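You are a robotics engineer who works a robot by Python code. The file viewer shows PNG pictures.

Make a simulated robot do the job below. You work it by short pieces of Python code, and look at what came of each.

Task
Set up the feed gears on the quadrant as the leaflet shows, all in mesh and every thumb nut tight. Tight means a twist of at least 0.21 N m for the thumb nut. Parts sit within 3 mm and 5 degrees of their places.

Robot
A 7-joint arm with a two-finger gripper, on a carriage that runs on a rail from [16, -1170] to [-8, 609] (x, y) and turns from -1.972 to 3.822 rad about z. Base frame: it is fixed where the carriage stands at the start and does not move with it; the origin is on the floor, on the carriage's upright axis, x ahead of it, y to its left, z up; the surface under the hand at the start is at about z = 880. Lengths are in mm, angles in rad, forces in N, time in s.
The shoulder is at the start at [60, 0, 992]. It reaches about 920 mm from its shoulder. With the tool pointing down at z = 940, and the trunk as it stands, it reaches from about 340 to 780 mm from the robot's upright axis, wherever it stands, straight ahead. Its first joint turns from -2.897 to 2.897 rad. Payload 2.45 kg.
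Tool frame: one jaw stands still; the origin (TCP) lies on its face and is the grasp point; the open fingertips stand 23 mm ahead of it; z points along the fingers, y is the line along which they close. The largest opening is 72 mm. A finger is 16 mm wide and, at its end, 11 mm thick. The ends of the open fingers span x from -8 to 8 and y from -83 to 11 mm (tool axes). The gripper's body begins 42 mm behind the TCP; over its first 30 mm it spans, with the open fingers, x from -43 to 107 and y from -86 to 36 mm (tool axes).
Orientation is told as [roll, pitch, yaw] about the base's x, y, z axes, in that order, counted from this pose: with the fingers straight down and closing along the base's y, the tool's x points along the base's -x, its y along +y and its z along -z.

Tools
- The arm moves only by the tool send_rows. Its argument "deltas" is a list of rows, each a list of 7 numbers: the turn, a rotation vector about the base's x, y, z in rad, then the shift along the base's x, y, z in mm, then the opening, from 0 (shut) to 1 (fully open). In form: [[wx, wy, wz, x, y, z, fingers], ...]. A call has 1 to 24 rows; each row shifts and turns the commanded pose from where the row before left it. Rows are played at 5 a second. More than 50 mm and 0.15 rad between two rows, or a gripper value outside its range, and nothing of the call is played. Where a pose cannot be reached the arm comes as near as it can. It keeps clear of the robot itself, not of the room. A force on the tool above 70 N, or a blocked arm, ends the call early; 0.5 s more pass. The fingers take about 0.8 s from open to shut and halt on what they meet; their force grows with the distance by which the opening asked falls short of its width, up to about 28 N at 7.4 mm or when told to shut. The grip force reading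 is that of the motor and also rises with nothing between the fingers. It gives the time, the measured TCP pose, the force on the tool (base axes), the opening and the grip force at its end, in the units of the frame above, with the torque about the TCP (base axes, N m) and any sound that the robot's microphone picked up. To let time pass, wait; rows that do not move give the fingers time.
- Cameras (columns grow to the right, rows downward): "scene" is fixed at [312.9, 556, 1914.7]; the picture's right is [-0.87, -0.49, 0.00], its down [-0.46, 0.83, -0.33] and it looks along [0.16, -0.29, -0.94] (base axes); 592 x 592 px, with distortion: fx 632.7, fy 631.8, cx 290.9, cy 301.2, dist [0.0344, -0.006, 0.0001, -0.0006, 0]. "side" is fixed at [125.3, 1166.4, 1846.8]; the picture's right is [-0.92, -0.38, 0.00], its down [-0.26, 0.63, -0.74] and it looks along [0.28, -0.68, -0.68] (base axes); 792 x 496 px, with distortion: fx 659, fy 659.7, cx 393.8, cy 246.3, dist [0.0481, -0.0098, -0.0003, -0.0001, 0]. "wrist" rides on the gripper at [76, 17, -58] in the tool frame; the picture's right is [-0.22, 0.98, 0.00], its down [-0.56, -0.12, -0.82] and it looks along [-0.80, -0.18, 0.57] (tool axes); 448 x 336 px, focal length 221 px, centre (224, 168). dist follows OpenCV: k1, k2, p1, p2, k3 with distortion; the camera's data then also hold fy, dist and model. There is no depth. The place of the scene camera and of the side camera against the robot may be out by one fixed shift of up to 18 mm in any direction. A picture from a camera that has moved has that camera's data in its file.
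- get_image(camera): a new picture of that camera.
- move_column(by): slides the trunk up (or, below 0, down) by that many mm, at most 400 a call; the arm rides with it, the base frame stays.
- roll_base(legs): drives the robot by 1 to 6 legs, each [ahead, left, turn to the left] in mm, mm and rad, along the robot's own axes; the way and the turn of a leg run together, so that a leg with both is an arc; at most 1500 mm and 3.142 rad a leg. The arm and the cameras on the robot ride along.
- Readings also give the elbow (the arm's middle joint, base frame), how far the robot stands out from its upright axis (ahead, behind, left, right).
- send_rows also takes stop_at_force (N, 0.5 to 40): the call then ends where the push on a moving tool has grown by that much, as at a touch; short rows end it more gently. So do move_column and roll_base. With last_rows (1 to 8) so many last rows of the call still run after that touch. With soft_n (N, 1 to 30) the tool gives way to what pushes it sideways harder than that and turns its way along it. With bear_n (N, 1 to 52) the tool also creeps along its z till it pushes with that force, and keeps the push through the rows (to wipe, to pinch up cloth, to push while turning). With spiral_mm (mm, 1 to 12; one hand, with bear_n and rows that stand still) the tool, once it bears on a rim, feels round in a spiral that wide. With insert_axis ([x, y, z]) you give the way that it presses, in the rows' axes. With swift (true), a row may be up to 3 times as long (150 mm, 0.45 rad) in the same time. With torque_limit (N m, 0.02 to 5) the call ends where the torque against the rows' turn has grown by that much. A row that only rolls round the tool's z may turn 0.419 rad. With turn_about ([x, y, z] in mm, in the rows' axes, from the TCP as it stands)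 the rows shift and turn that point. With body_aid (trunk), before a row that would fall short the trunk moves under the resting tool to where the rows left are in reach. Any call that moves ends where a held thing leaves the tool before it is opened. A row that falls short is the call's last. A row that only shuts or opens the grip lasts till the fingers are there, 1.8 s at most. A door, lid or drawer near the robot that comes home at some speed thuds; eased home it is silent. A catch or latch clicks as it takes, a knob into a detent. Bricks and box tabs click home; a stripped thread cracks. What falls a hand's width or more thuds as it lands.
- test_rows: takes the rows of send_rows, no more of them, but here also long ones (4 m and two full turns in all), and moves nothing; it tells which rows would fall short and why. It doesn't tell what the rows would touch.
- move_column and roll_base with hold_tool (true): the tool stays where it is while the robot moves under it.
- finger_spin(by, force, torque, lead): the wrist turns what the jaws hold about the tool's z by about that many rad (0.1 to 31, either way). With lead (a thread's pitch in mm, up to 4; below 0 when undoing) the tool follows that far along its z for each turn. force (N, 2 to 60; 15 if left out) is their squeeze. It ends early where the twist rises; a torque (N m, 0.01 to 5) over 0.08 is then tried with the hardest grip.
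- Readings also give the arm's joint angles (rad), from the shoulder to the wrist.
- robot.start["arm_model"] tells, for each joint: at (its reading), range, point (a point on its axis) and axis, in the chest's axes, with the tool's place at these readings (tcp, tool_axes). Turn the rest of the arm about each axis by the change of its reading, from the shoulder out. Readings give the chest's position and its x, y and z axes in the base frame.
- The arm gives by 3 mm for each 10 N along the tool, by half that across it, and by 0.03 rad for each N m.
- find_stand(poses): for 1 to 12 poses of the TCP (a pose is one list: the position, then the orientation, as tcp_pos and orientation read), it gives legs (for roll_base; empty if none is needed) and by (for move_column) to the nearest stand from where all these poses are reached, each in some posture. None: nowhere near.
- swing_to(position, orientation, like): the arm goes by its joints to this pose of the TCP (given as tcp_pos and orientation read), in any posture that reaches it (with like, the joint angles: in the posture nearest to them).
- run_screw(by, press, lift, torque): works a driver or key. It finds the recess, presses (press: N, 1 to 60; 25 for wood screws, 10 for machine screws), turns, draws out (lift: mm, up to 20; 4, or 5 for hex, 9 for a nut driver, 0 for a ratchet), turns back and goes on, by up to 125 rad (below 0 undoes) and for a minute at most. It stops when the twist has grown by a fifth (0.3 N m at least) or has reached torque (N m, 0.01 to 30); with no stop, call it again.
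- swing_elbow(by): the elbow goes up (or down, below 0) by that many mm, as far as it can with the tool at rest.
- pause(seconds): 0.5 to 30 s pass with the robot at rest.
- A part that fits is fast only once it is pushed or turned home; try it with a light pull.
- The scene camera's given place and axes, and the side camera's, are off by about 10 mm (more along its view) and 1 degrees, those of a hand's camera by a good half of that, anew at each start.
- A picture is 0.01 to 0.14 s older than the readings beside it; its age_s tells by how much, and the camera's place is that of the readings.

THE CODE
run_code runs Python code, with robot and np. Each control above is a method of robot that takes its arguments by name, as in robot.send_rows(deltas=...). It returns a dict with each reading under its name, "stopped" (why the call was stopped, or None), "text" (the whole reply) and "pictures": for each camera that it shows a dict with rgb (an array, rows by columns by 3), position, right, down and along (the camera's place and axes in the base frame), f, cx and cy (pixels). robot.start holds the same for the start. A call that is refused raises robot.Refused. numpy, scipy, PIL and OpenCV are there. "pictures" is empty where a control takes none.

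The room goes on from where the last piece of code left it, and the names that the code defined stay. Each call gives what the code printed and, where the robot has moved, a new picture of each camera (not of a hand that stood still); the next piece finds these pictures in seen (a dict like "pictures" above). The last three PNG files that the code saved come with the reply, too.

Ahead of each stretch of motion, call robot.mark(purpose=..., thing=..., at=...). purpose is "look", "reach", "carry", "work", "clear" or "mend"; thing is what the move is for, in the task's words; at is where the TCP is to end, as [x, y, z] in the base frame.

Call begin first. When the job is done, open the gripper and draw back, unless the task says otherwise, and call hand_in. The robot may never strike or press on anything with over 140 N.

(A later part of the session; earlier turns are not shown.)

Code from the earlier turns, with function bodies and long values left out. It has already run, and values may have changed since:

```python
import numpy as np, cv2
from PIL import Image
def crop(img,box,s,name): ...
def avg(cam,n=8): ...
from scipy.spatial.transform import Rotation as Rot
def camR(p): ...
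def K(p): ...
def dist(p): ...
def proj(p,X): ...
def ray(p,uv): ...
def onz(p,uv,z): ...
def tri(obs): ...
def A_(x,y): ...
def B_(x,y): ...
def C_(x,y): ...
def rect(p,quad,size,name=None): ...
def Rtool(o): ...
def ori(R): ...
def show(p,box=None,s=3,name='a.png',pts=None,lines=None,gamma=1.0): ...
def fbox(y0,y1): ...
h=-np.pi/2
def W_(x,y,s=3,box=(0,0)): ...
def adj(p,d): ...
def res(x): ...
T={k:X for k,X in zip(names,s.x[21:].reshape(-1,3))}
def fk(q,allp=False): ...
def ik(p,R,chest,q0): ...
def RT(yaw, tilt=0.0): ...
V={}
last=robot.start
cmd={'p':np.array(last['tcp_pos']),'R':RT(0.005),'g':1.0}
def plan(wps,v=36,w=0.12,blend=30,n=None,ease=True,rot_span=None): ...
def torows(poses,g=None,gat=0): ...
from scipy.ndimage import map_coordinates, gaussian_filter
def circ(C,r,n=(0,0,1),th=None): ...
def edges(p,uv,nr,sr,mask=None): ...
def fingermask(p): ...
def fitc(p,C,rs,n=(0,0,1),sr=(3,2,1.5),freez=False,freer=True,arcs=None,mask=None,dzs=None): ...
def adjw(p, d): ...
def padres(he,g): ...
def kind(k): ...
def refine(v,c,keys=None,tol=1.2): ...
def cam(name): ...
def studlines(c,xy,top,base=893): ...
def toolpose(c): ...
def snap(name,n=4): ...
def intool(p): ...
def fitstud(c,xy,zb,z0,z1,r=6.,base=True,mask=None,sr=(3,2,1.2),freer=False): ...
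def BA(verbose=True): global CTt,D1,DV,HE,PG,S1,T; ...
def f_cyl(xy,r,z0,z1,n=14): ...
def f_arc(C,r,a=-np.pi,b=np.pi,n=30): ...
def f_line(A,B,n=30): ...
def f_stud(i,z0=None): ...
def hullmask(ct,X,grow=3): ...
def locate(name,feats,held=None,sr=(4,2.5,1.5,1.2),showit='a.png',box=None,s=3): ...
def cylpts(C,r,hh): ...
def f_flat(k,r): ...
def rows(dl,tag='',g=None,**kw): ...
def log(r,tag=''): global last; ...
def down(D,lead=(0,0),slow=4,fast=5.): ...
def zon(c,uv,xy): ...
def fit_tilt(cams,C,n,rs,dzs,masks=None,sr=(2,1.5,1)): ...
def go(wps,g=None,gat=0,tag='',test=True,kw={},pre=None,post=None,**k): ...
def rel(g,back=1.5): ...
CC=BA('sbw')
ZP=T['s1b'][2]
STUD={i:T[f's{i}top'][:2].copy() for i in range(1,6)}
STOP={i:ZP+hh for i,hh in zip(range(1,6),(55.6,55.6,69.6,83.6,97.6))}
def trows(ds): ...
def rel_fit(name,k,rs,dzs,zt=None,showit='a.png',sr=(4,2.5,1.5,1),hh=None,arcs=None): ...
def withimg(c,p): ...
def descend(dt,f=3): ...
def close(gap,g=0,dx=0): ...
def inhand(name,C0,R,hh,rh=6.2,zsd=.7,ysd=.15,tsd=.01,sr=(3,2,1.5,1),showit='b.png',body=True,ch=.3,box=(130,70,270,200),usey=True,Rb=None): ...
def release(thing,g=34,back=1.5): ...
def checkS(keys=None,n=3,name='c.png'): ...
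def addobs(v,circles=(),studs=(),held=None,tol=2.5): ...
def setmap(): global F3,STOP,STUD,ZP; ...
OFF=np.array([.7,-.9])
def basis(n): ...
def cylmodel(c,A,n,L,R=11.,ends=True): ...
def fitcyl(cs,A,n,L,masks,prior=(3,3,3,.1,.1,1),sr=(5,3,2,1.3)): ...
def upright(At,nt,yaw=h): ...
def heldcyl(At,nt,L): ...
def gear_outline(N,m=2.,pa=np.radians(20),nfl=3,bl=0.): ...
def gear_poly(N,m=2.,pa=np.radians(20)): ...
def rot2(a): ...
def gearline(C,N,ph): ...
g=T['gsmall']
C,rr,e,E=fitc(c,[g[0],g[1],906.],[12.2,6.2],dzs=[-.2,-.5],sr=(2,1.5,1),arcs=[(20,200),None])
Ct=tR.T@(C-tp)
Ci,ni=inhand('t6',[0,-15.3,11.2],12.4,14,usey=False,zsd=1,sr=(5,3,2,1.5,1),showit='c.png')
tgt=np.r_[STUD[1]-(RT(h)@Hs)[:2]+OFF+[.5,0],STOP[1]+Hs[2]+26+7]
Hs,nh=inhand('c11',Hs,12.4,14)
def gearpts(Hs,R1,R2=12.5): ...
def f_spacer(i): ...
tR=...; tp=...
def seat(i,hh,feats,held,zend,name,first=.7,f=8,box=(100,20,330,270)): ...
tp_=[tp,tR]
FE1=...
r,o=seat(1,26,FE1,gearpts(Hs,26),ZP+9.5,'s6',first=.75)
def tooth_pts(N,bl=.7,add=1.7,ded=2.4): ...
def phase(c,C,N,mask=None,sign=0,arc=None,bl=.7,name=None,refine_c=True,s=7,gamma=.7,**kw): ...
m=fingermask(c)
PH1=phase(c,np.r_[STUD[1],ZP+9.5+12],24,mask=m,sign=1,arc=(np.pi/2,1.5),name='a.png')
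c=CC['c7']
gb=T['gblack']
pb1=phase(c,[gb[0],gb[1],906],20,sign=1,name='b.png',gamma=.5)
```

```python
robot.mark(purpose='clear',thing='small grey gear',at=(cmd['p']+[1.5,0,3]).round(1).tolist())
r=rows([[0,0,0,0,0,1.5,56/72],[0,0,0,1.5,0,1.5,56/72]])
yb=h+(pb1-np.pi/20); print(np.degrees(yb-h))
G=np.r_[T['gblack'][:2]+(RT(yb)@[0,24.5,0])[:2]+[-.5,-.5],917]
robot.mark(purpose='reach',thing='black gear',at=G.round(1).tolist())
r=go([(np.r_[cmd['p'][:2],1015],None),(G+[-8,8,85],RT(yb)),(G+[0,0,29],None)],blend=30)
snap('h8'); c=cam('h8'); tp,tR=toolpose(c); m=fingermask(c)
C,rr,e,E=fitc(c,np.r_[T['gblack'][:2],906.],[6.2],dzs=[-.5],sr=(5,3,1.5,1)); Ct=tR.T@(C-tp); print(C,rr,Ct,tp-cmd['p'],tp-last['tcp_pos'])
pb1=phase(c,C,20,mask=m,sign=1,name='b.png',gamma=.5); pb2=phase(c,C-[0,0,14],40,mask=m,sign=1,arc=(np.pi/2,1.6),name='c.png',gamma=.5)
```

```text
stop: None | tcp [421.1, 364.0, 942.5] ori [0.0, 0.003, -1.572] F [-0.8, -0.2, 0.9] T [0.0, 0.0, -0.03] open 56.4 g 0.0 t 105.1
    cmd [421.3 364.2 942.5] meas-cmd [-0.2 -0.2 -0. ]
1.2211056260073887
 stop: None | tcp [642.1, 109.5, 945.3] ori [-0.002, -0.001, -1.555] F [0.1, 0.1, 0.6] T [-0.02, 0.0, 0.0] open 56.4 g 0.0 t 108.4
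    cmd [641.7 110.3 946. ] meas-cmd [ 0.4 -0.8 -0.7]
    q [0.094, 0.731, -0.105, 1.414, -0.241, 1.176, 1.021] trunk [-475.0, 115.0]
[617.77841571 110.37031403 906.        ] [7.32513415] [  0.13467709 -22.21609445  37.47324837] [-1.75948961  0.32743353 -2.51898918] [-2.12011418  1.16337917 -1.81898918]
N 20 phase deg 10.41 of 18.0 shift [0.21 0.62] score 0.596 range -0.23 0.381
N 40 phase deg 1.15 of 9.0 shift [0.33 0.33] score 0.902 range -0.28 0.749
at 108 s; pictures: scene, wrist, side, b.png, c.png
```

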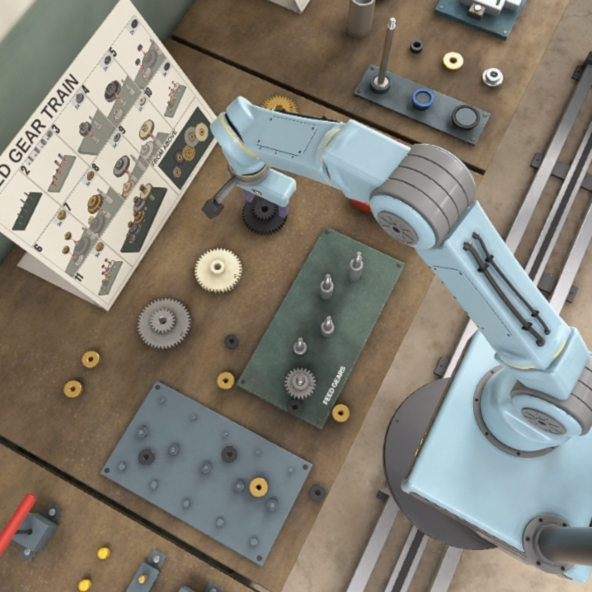

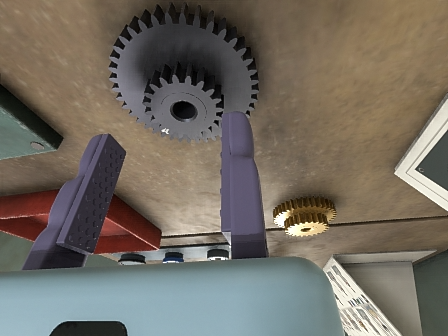

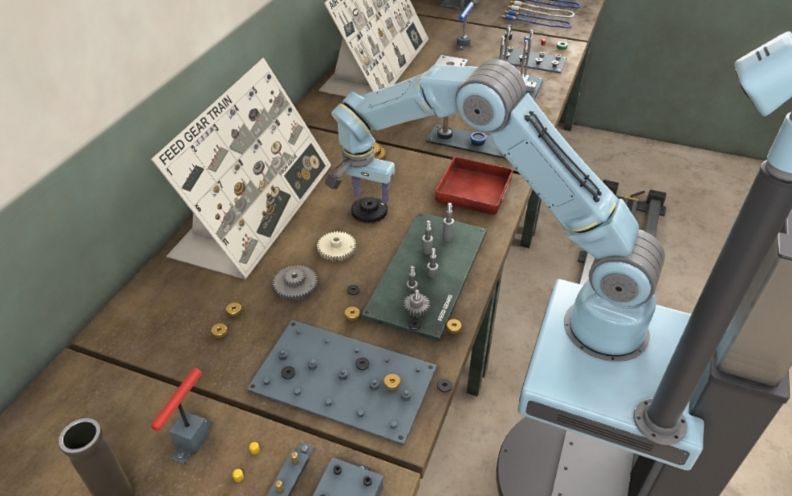

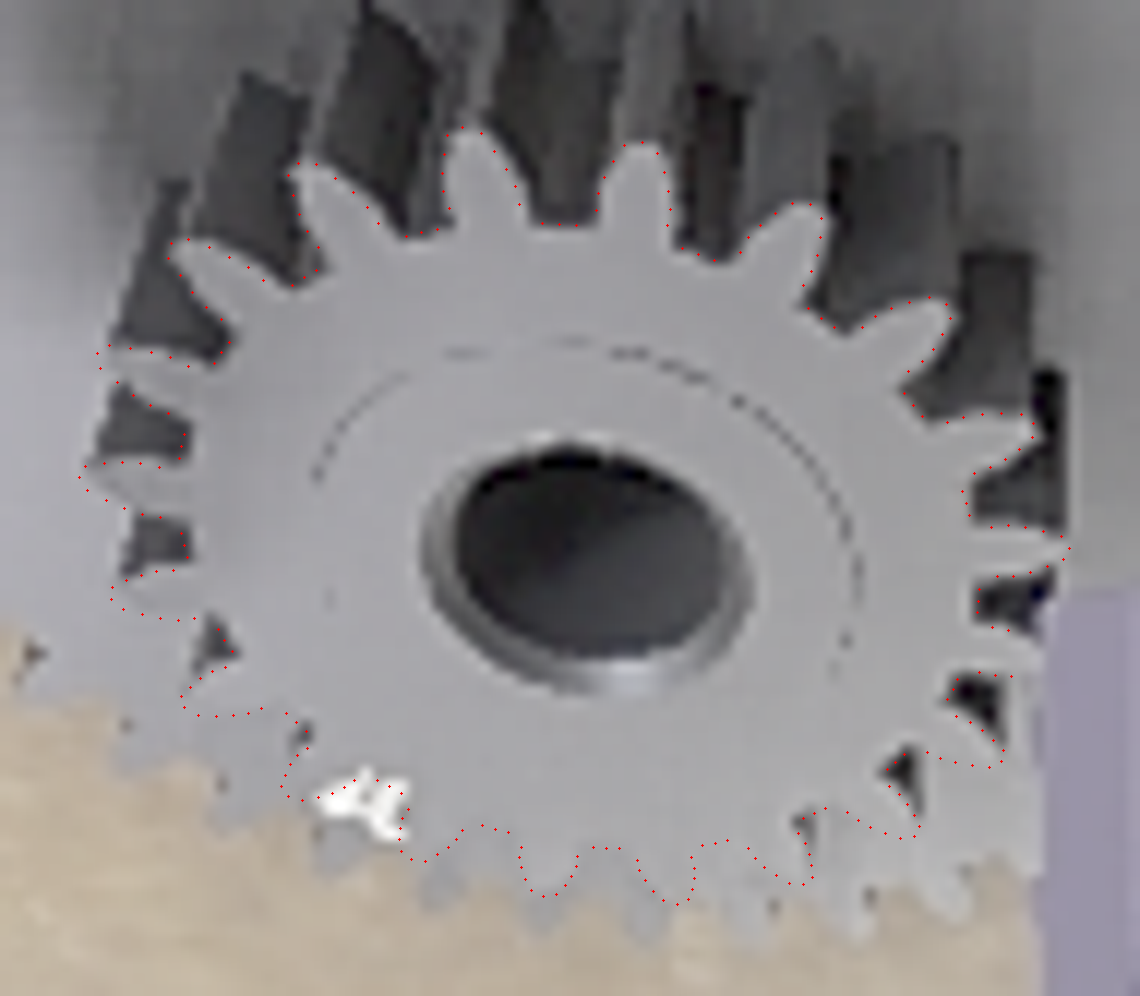

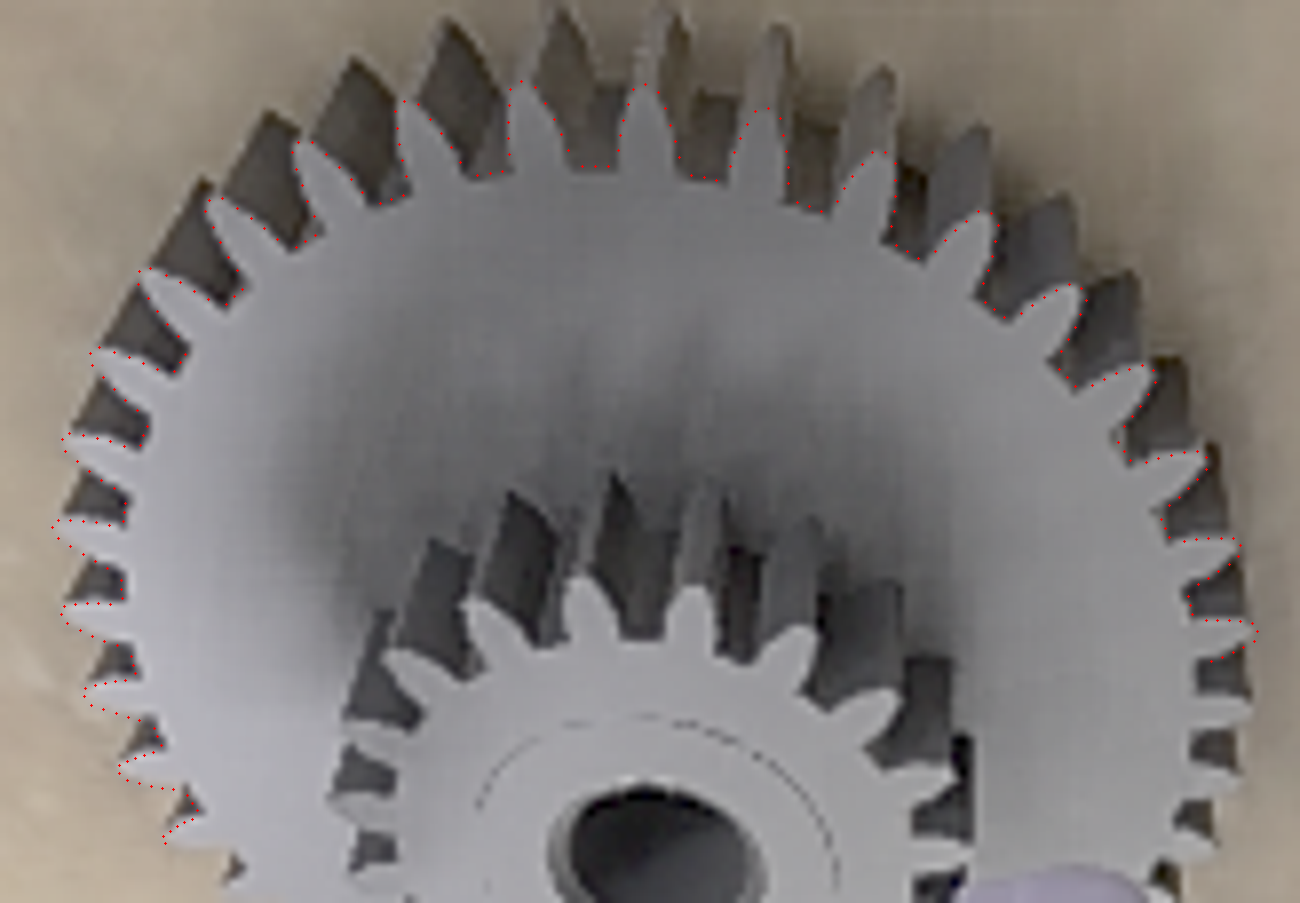

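```python
from scipy.optimize import minimize
def fitgear(c,C,ph,parts,mask,zsd=1.,name=None,gamma=.6,fixxy=False):
    """parts: (N,dz,dphase,arc). Joint fit of centre and phase on the top faces' tooth outlines."""
    L=gaussian_filter(np.log(c['f32'].mean(2)+8),.5);C=np.array(C,float);M=[]
    for N,dz,dp,arc in parts:
        P,Nn=tooth_pts(N,.55);R=rot2(ph+dp);p=P@R.T;u=proj(c,np.c_[p+C[:2],np.full(len(p),C[2]+dz)])
        ok=(u[:,0]>4)&(u[:,1]>4)&(u[:,0]<L.shape[1]-5)&(u[:,1]<L.shape[0]-5)
        ok&=~cv2.dilate(mask.astype(np.uint8),np.ones((5,5),np.uint8)).astype(bool)[np.clip(u[:,1].astype(int),0,L.shape[0]-1),np.clip(u[:,0].astype(int),0,L.shape[1]-1)]
        if arc is not None: ok&=np.abs((np.arctan2(p[:,1],p[:,0])-arc[0]+np.pi)%(2*np.pi)-np.pi)<arc[1]
        M.append((P[ok],Nn[ok],dz,dp))
    def score(x,ret=False):
        D=[];U=[]
        for P,Nn,dz,dp in M:
            R=rot2(ph+dp+x[3]/30);p=P@R.T;n=Nn@R.T;X=np.c_[p+C[:2]+x[:2],np.full(len(p),C[2]+dz+x[2])];n3=np.c_[n,0*n[:,0]]
            a=proj(c,X-.3*n3);b=proj(c,X+.3*n3);U.append((a+b)/2)
            D.append(map_coordinates(L,[a[:,1],a[:,0]],order=1,mode='nearest')-map_coordinates(L,[b[:,1],b[:,0]],order=1,mode='nearest'))
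        return np.concatenate(U) if ret else np.mean(np.tanh(2*np.concatenate(D)))
    best=None
    for st in ([0,0,0,0],[0,1,0,0],[0,-1,0,0],[1,0,0,0],[-1,0,0,0],[0,0,0,.8],[0,0,0,-.8]):
        o=minimize(lambda x:-score(x)+.003*(x[2]/zsd)**2+(.1 if fixxy else .001)*(x[0]**2+x[1]**2),st,method='Nelder-Mead',options=dict(initial_simplex=np.array(st)+np.r_[np.zeros((1,4)),np.eye(4)*.4],xatol=.01,fatol=1e-4))
        if best is None or o.fun<best.fun: best=o
    x=best.x;print('gear',(C+x[:3]).round(2),'moved',x[:3].round(2),'phase',np.degrees(ph+x[3]/30).round(2),'score',round(score(x),3))
    if name:
        u=score(x,True);bx=[int(round(b)) for b in (u[:,0].min()-6,max(u[:,1].min()-10,0),u[:,0].max()+6,u[:,1].max()+8)];s=min(10,1100/(bx[2]-bx[0]))
        im=show(c,box=bx,s=s,name=None,gamma=gamma)
        for q in np.round((u+.5-bx[:2])*s-.5).astype(int): cv2.circle(im,tuple(int(v) for v in q),1,(255,0,0),-1)
        Image.fromarray(im).save(name)
    return C+x[:3],ph+x[3]/30
BLK=[(20,0,0,None),(40,-14,0,(np.pi/2,1.7))]
Cg,pb=fitgear(c,C+[.3,.5,0],np.radians(10.25),BLK,m); Ct=tR.T@(Cg-tp); print(Ct)
r=descend((Ct[0],Ct[1]+24.0,Ct[2]-11.2)); assert not r['stopped']
def gear_tool(name,Ct,pht,parts,showit=None,zsd=1.):
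    """fit in a frame tied to the tool but with z up (so angles keep their sense)"""
    p=V[name];Rz_=RT(h);c=dict(CTt);c['position']=Rz_@CTt['position'];c['right'],c['down'],c['along']=camR(CTt)@Rz_.T;c['rgb']=p['rgb'];c['f32']=p['f32']
    C,ph=fitgear(c,Rz_@np.array(Ct,float),pht,parts,fingermask(p),name=showit,zsd=zsd); C=Rz_.T@C; print('  in tool',C.round(2)); return C,ph
def yawof(R): return np.arctan2(-R[0,1],R[1,1])
pht=pb-(yawof(tR)-h)
snap('t7'); Ci,pht=gear_tool('t7',[0,-24,11.2],pht,BLK,'c.png')
assert abs(Ci[0])<2.5 and -27.5<Ci[1]<-21
r=close(-Ci[1]-21.3); assert 39<r['opening']<45
snap('g7'); Hs,pht=gear_tool('g7',[Ci[0],-r['opening']/2-.15,Ci[2]],pht,BLK,'b.png')
```

```text
gear [617.74 110.14 904.84] moved [-0.34 -0.73 -1.16] phase 10.23 score 0.682
[ -0.09003959 -22.26327298  38.63529542]
 stop: None | tcp [644.1, 109.3, 919.6] ori [-0.002, -0.001, -1.555] F [0.4, -0.6, -0.2] T [0.01, 0.02, -0.02] open 56.4 g 0.1 t 110.2
    cmd [643.5 110.3 918.6] meas-cmd [ 0.6 -1.   1. ]
gear [-24.52  -1.01 -12.78] moved [-0.52 -1.01 -1.58] phase 9.23 score 0.673
  in tool [ -1.01 -24.52  12.78]
 stop: None | tcp [640.2, 109.2, 918.5] ori [-0.002, -0.001, -1.555] F [-0.3, 0.7, 0.8] T [-0.03, 0.2, -0.01] open 42.9 g 27.7 t 111.1
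    ['mean force: [0.44, 1.09, 0.43]']
    cmd [640.3 110.2 918.6] meas-cmd [-0.1 -1.  -0.1]
gear [-21.65  -1.14 -11.83] moved [-0.05 -0.13  0.95] phase 9.18 score 0.713
  in tool [ -1.14 -21.65  11.83]
at 111 s; pictures: scene, wrist, side, c.png, b.png
```

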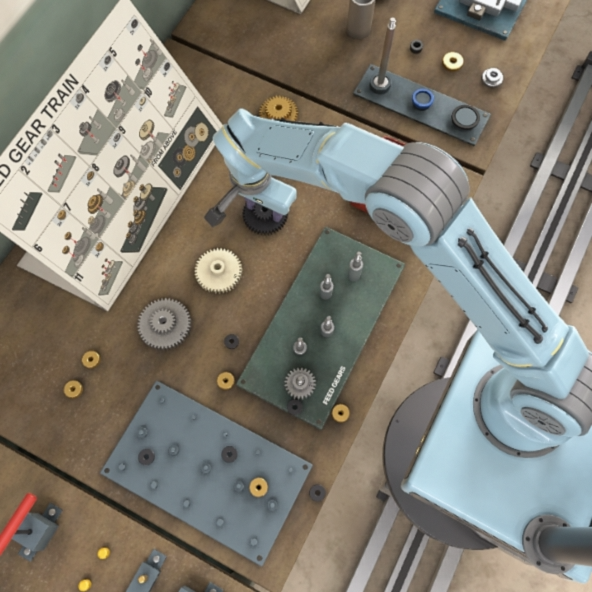

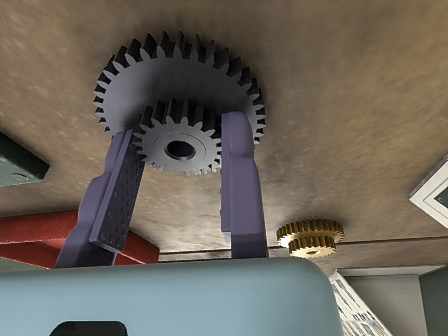

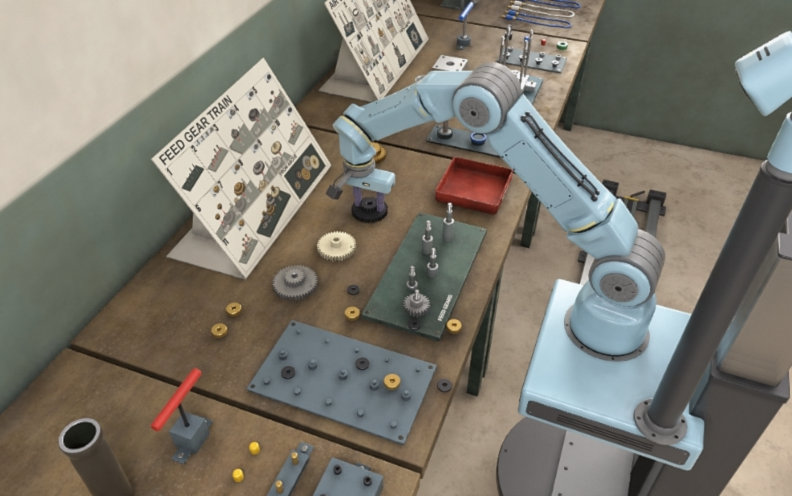

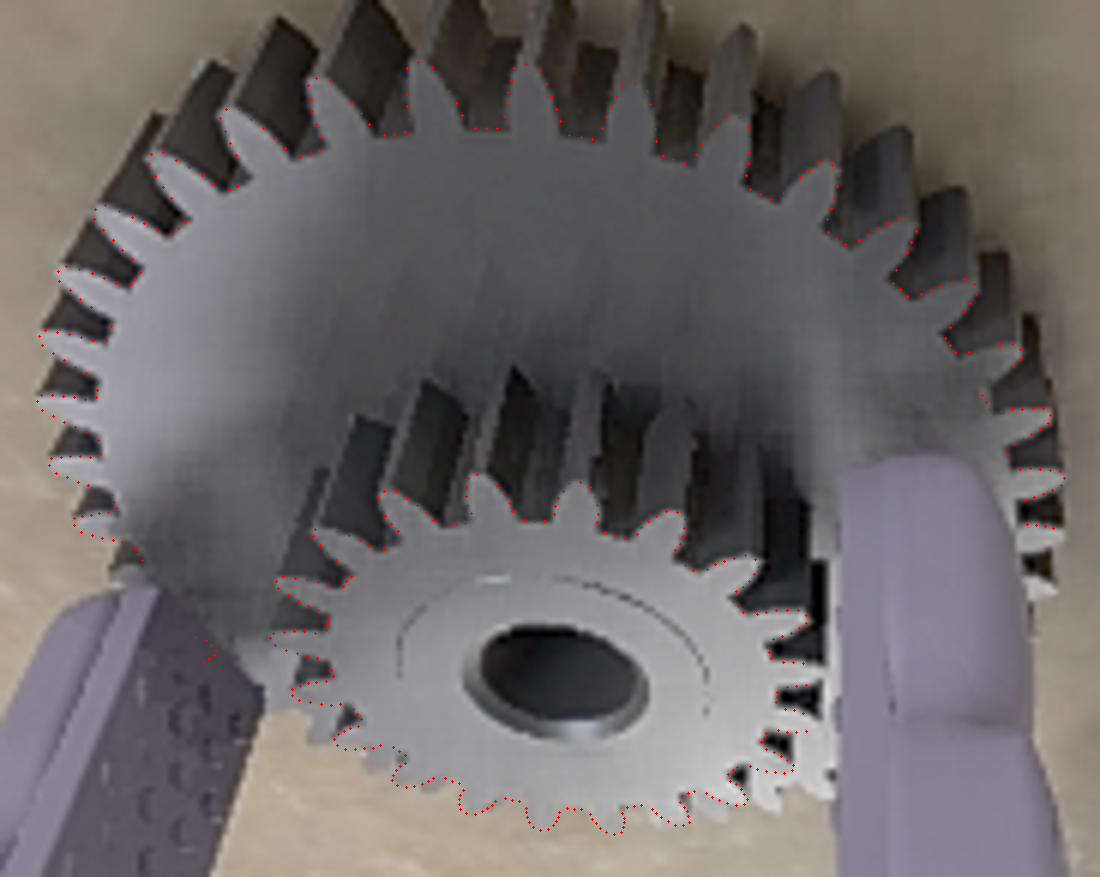

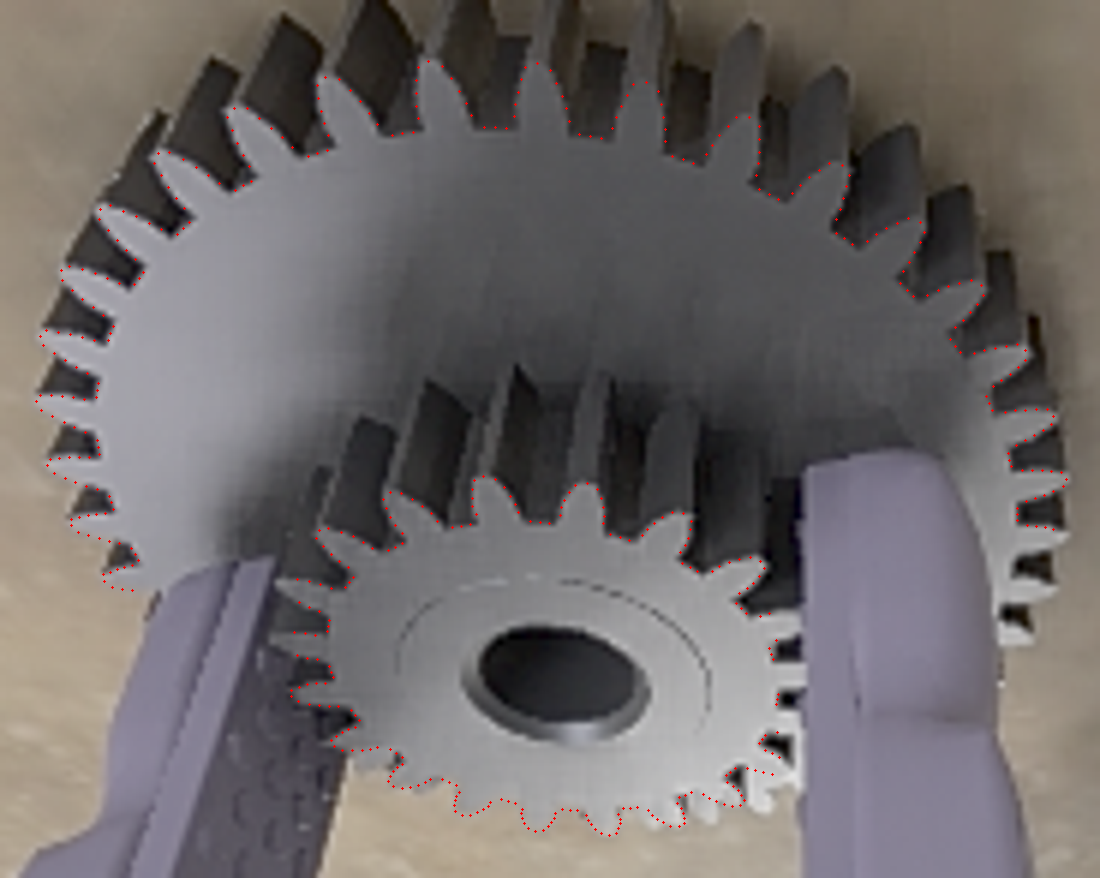

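```python
def wrap(a,per): return (a+per/2)%per-per/2
def mesh_phase(i,Nprev,phprev,N):
    d=STUD[i-1]-STUD[i];al=np.arctan2(d[1],d[0]); return al+(np.pi-Nprev*(phprev-al-np.pi))/N
nh=np.array([0,0,1.])
dy=wrap(mesh_phase(2,24,PH1,40)-pht,2*np.pi/40); print(np.degrees(dy)); Rp=RT(h+dy+.003)
tgt=np.r_[STUD[2]-(Rp@Hs)[:2]+[0,-.7],STOP[2]+Hs[2]+26+7]
robot.mark(purpose='carry',thing='black gear',at=[tgt[0],tgt[1],ZP+9.5+Hs[2]+26])
r=go([(cmd['p']+[-5,8,105],None),(tgt+[8,-6,28],Rp),(tgt,None)],blend=32,v=32,post=1)
snap('c12'); Hs,pht=gear_tool('c12',Hs,pht,BLK,'b.png',zsd=.5)
HG=gearpts(Hs,42.5,22.5)
c,tp,tR=locate('c12',[f_arc([*STUD[1],STOP[1]],3.05),f_flat('q4',4),f_flat('q3',4),f_flat('gbrass',6),f_flat('gwhite',6)]+f_spacer(4)+f_stud(4,ZP+48)+f_spacer(2),held=HG)
print((tp+tR@(Hs+26*nh))-np.r_[STUD[2],STOP[2]])
```

```text
1.651110051898649
 stop: None | tcp [461.8, 309.1, 994.5] ori [0.006, -0.001, -1.547] F [0.6, 0.4, -5.0] T [0.02, -0.11, 0.02] open 42.9 g 27.9 t 114.4
    cmd [460.2 309.  994.5] meas-cmd [ 1.6  0.1 -0. ]
    q [-0.311, 0.298, -0.056, 2.025, -0.234, 0.951, 1.545] trunk [-475.0, 115.0]
gear [-21.62  -1.15 -11.81] moved [ 0.02 -0.01  0.02] phase 9.24 score 0.67
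  in tool [ -1.15 -21.62  11.81]
c12 tool [460.15 310.36 994.06] sd [0.26 0.12 0.34] vis-read [-1.65  1.26 -0.44] vis-cmd [-0.06  1.32 -0.45] rot [-0.0009 -0.0076 -0.0067] n 140 med 0.22
[0.23936415 0.72181216 6.41378176]
at 114 s; pictures: scene, wrist, side, b.png, a.png
```

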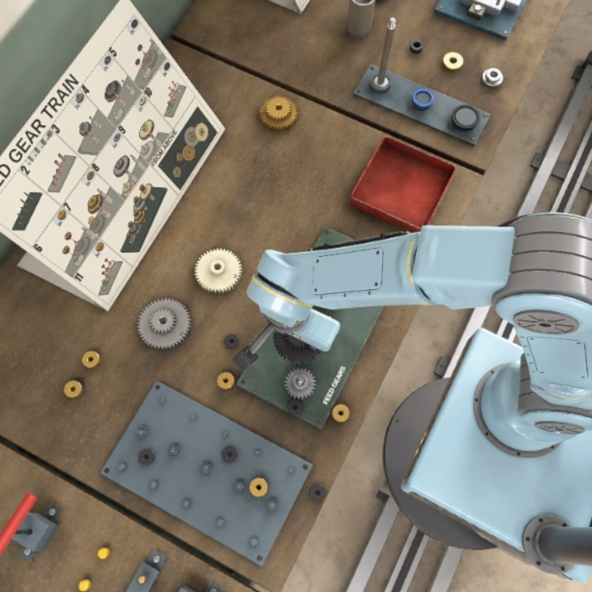

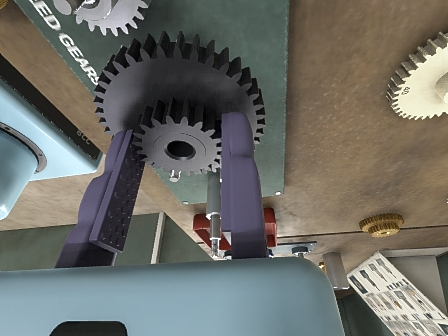

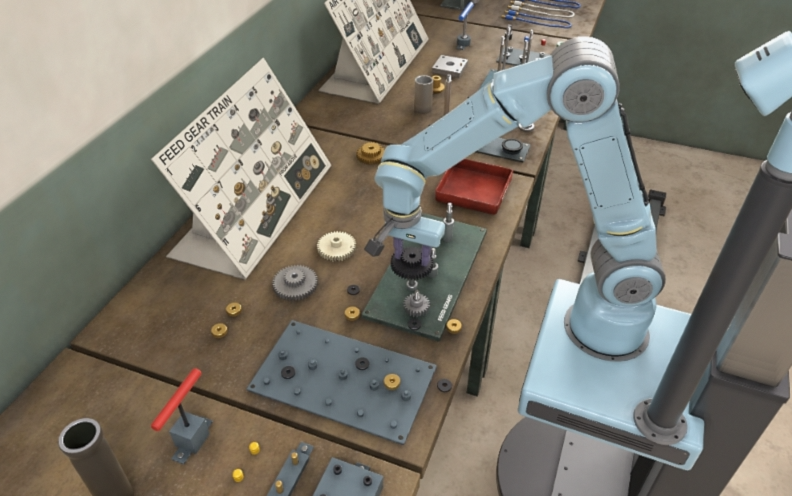

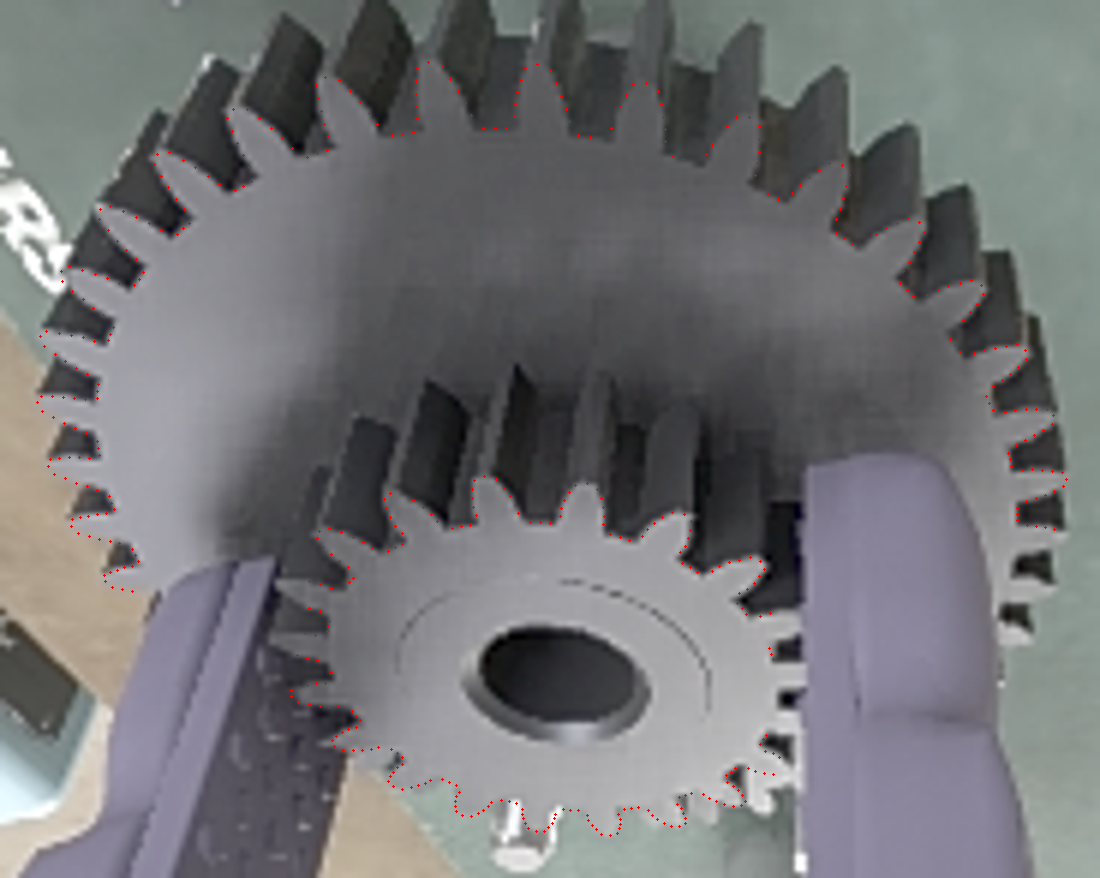

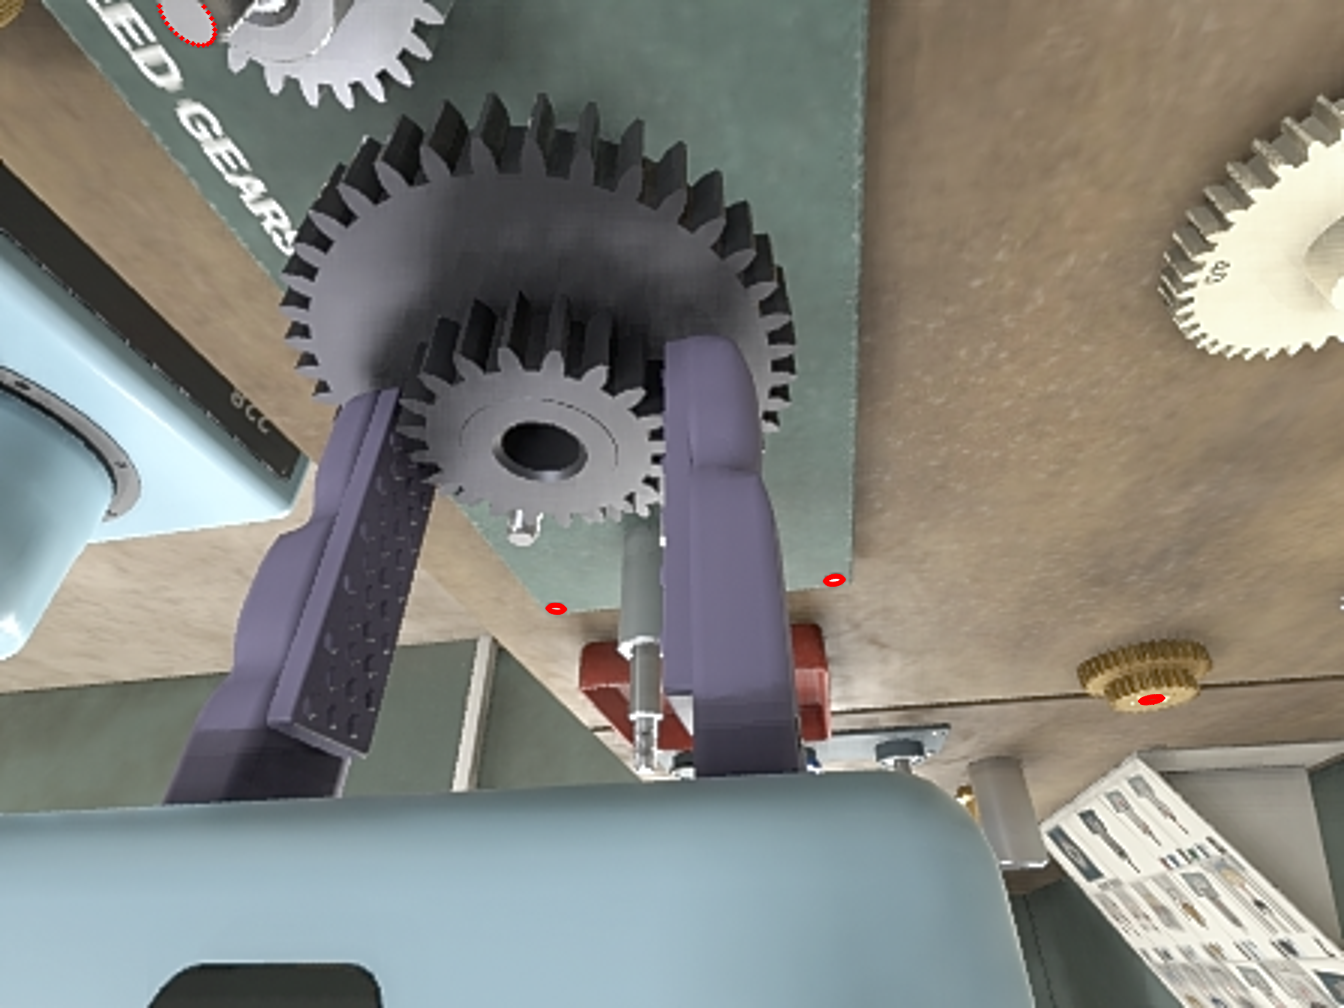

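```python
def turn_about(w,Pt,extra=(0,0,0)):
    """row that turns by w about the tool point Pt and shifts it by extra"""
    b=cmd['R']@np.array(Pt,float); return (*w,*(np.array(extra,float)+b-Rot.from_rotvec(w).apply(b)))
m=fingermask(c)|hullmask(intool(V['c12']),HG)
_,PH1=fitgear(c,np.r_[STUD[1],ZP+21.7],PH1,[(24,0,0,(-np.pi/2+.5,1.2))],m,name='c.png',fixxy=True)
e=wrap(mesh_phase(2,24,PH1,40)-(pht+yawof(tR)-h),2*np.pi/40); print('yaw error',np.degrees(e))
o=(tp+tR@(Hs+26*nh))-np.r_[STUD[2],STOP[2]]; D=o[2]+15.5
r=rows([turn_about([0,.006,e],Hs+[0,0,26],(-o[0]*.5,-o[1]*.7,-2))]+[(0,0,-(D-2)/5)]*5,stop_at_force=6)
snap('s7a')
FE2=[f_arc([*STUD[1],STOP[1]],3.05),f_arc([*STUD[3],STOP[3]],3.05),f_flat('q4',4),f_flat('q3',4),f_flat('gbrass',6)]+f_spacer(4)+f_stud(4,ZP+48)
c,tp,tR=locate('s7a',FE2,held=HG)
o=(tp+tR@(Hs+26*nh))-np.r_[STUD[2],ZP+9.5]; print(o)
m=fingermask(c)|hullmask(intool(V['s7a']),HG)
_,PH1=fitgear(c,np.r_[STUD[1],ZP+21.7],PH1,[(24,0,0,(-np.pi/2+.5,1.2))],m,fixxy=True)
e=wrap(mesh_phase(2,24,PH1,40)-(pht+yawof(tR)-h),2*np.pi/40); print('yaw error',np.degrees(e))
```

```text
gear [407.64 363.37 916.12] moved [ 0.02 -0.07  0.34] phase 7.09 score 0.901
yaw error 0.23082202522460196
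 stop: None | tcp [461.6, 309.2, 972.4] ori [-0.005, 0.0, -1.538] F [0.2, -0.4, -5.9] T [0.04, -0.1, -0.01] open 42.9 g 28.5 t 116.0
    cmd [460.3 308.6 972.5] meas-cmd [ 1.3  0.6 -0.1]
s7a tool [460.07 309.58 972.15] sd [0.18 0.1  0.2 ] vis-read [-1.53  0.38 -0.25] vis-cmd [-0.24  0.96 -0.32] rot [-0.0021  0.0006 -0.0018] n 179 med 0.18
[-0.35775964 -0.30011943 30.90330527]
gear [407.61 363.43 916.06] moved [-0.   -0.01  0.27] phase 7.16 score 0.898
yaw error -0.31679974526375093
at 116 s; pictures: scene, wrist, side, c.png, a.png
```

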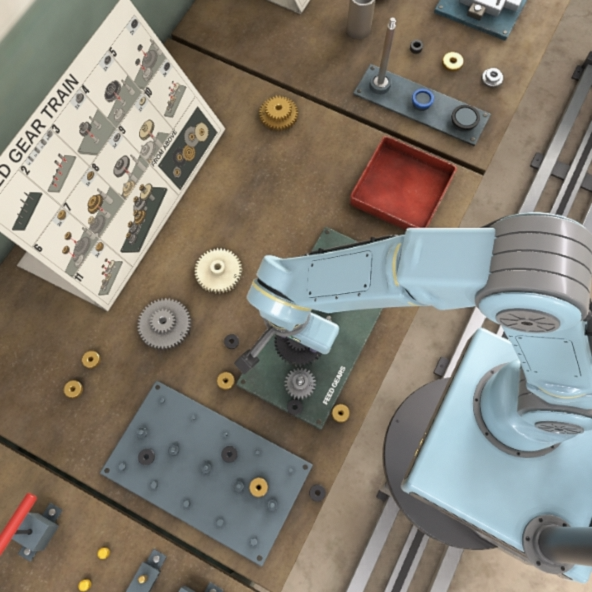

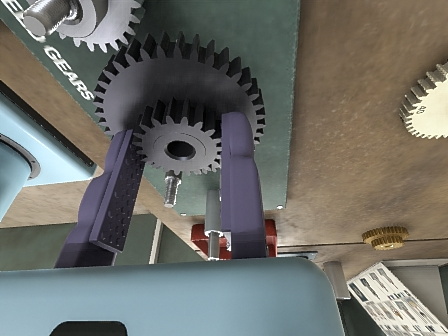

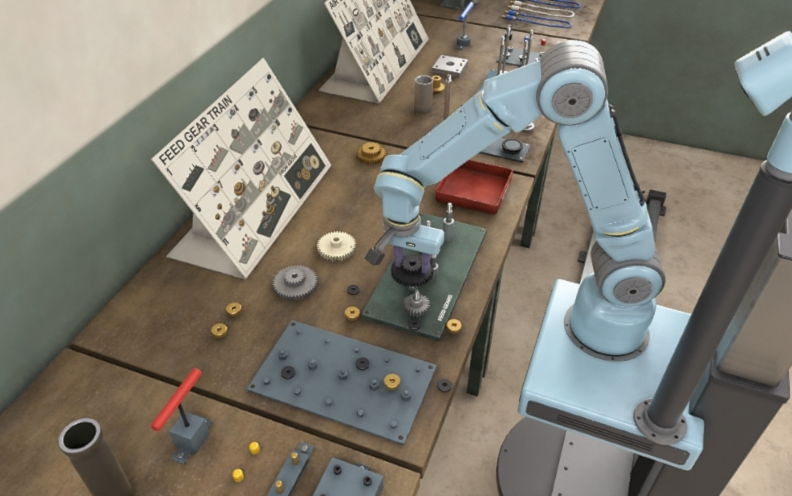

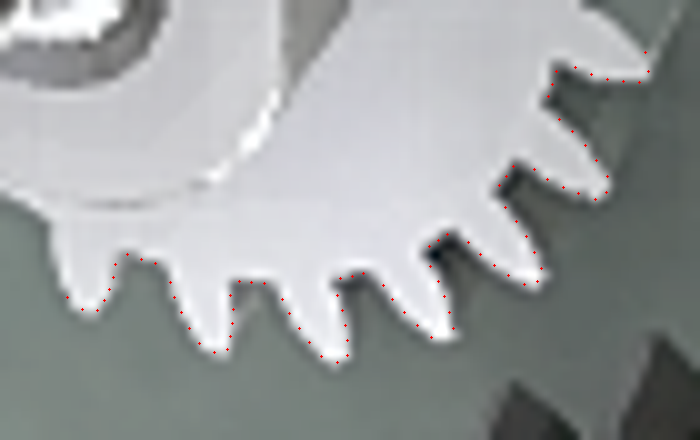

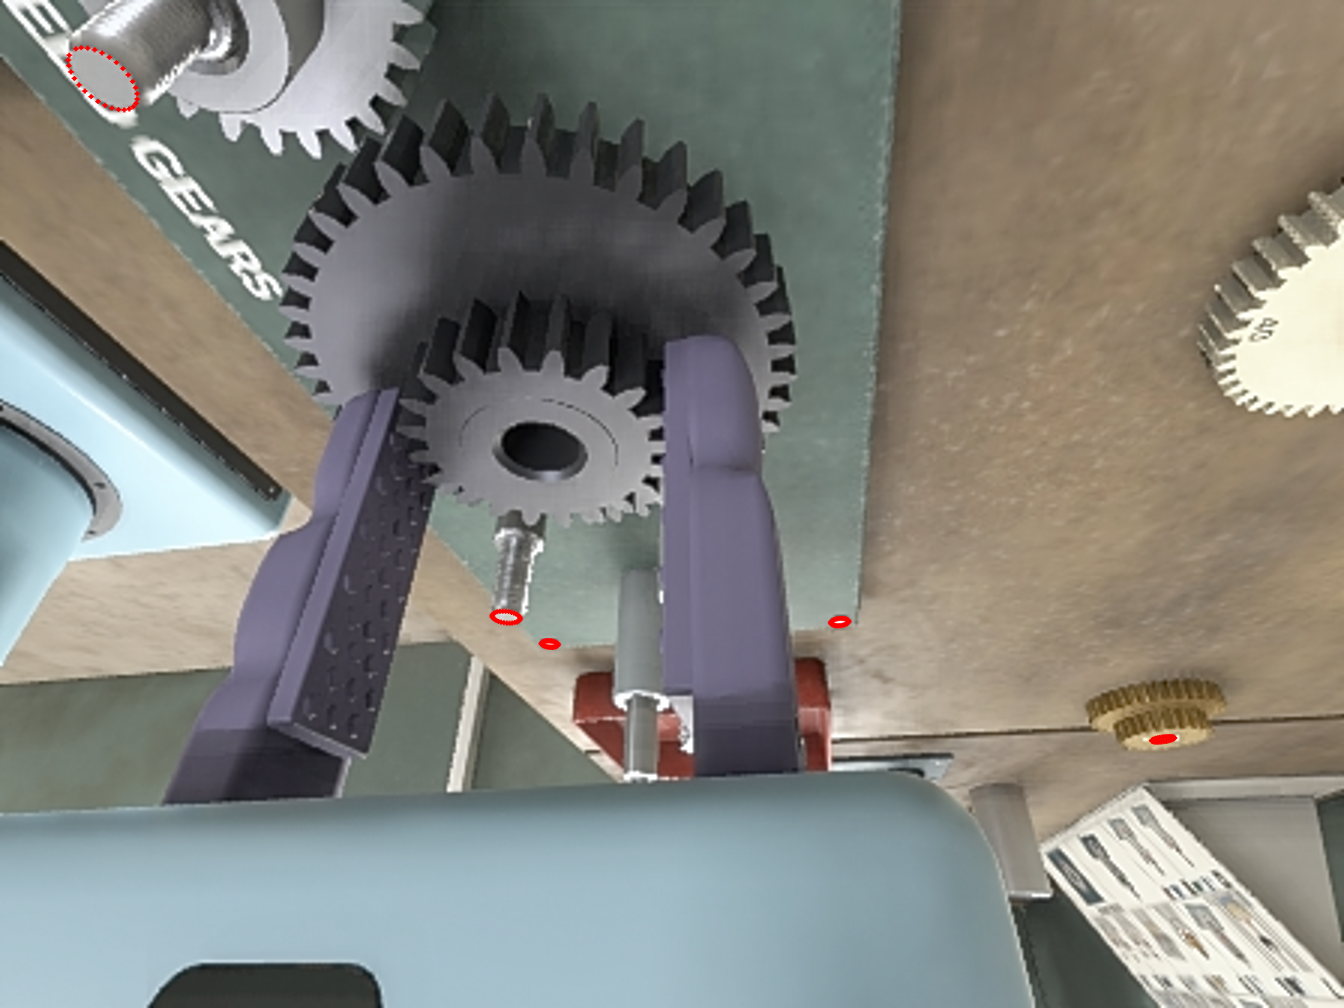

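```python
def mesh_rows(rem):
    # rem: height left to the seat. slow at the shoulder (26.8) and at the teeth (12)
    z=[rem-.5,28.5,27,25.5,23,19,15.5,13.3,12,10.7,8.5,5,2.5,1,0,-1,-2,-2.8]
    z=[a for a in z if a<rem-.3]; return [(0,0,b-a) for a,b in zip([rem]+z[:-1],z)]
R_=mesh_rows(o[2]); R_[0]=turn_about([.001,0,e*.6],Hs+[0,0,26],(-o[0]*.8,-o[1]*.8,R_[0][2]))
r=rows(R_,stop_at_force=10)
snap('s7b'); c,tp,tR=locate('s7b',FE2,held=HG,showit=None)
print((tp+tR@(Hs+26*nh))-np.r_[STUD[2],ZP+9.5])
_=show(c,box=(0,0,330,270),s=4,gamma=.7)
```

```text
stop: None | tcp [461.0, 308.5, 942.8] ori [-0.007, -0.002, -1.536] F [-0.2, -3.3, 1.6] T [-0.02, -0.07, 0.04] open 42.9 g 28.0 t 119.8
    cmd [460.6 308.7 938.8] meas-cmd [ 0.4 -0.2  4. ]
s7b tool [460.04 308.99 941.03] sd [0.29 0.51 0.2 ] vis-read [-0.96  0.49 -1.77] vis-cmd [-0.56  0.24  2.26] rot [-0.0041  0.0003  0.0023] n 132 med 0.14
[-0.37928765 -0.93897254 -0.2144135 ]
at 120 s; pictures: scene, wrist, side, a.png
```

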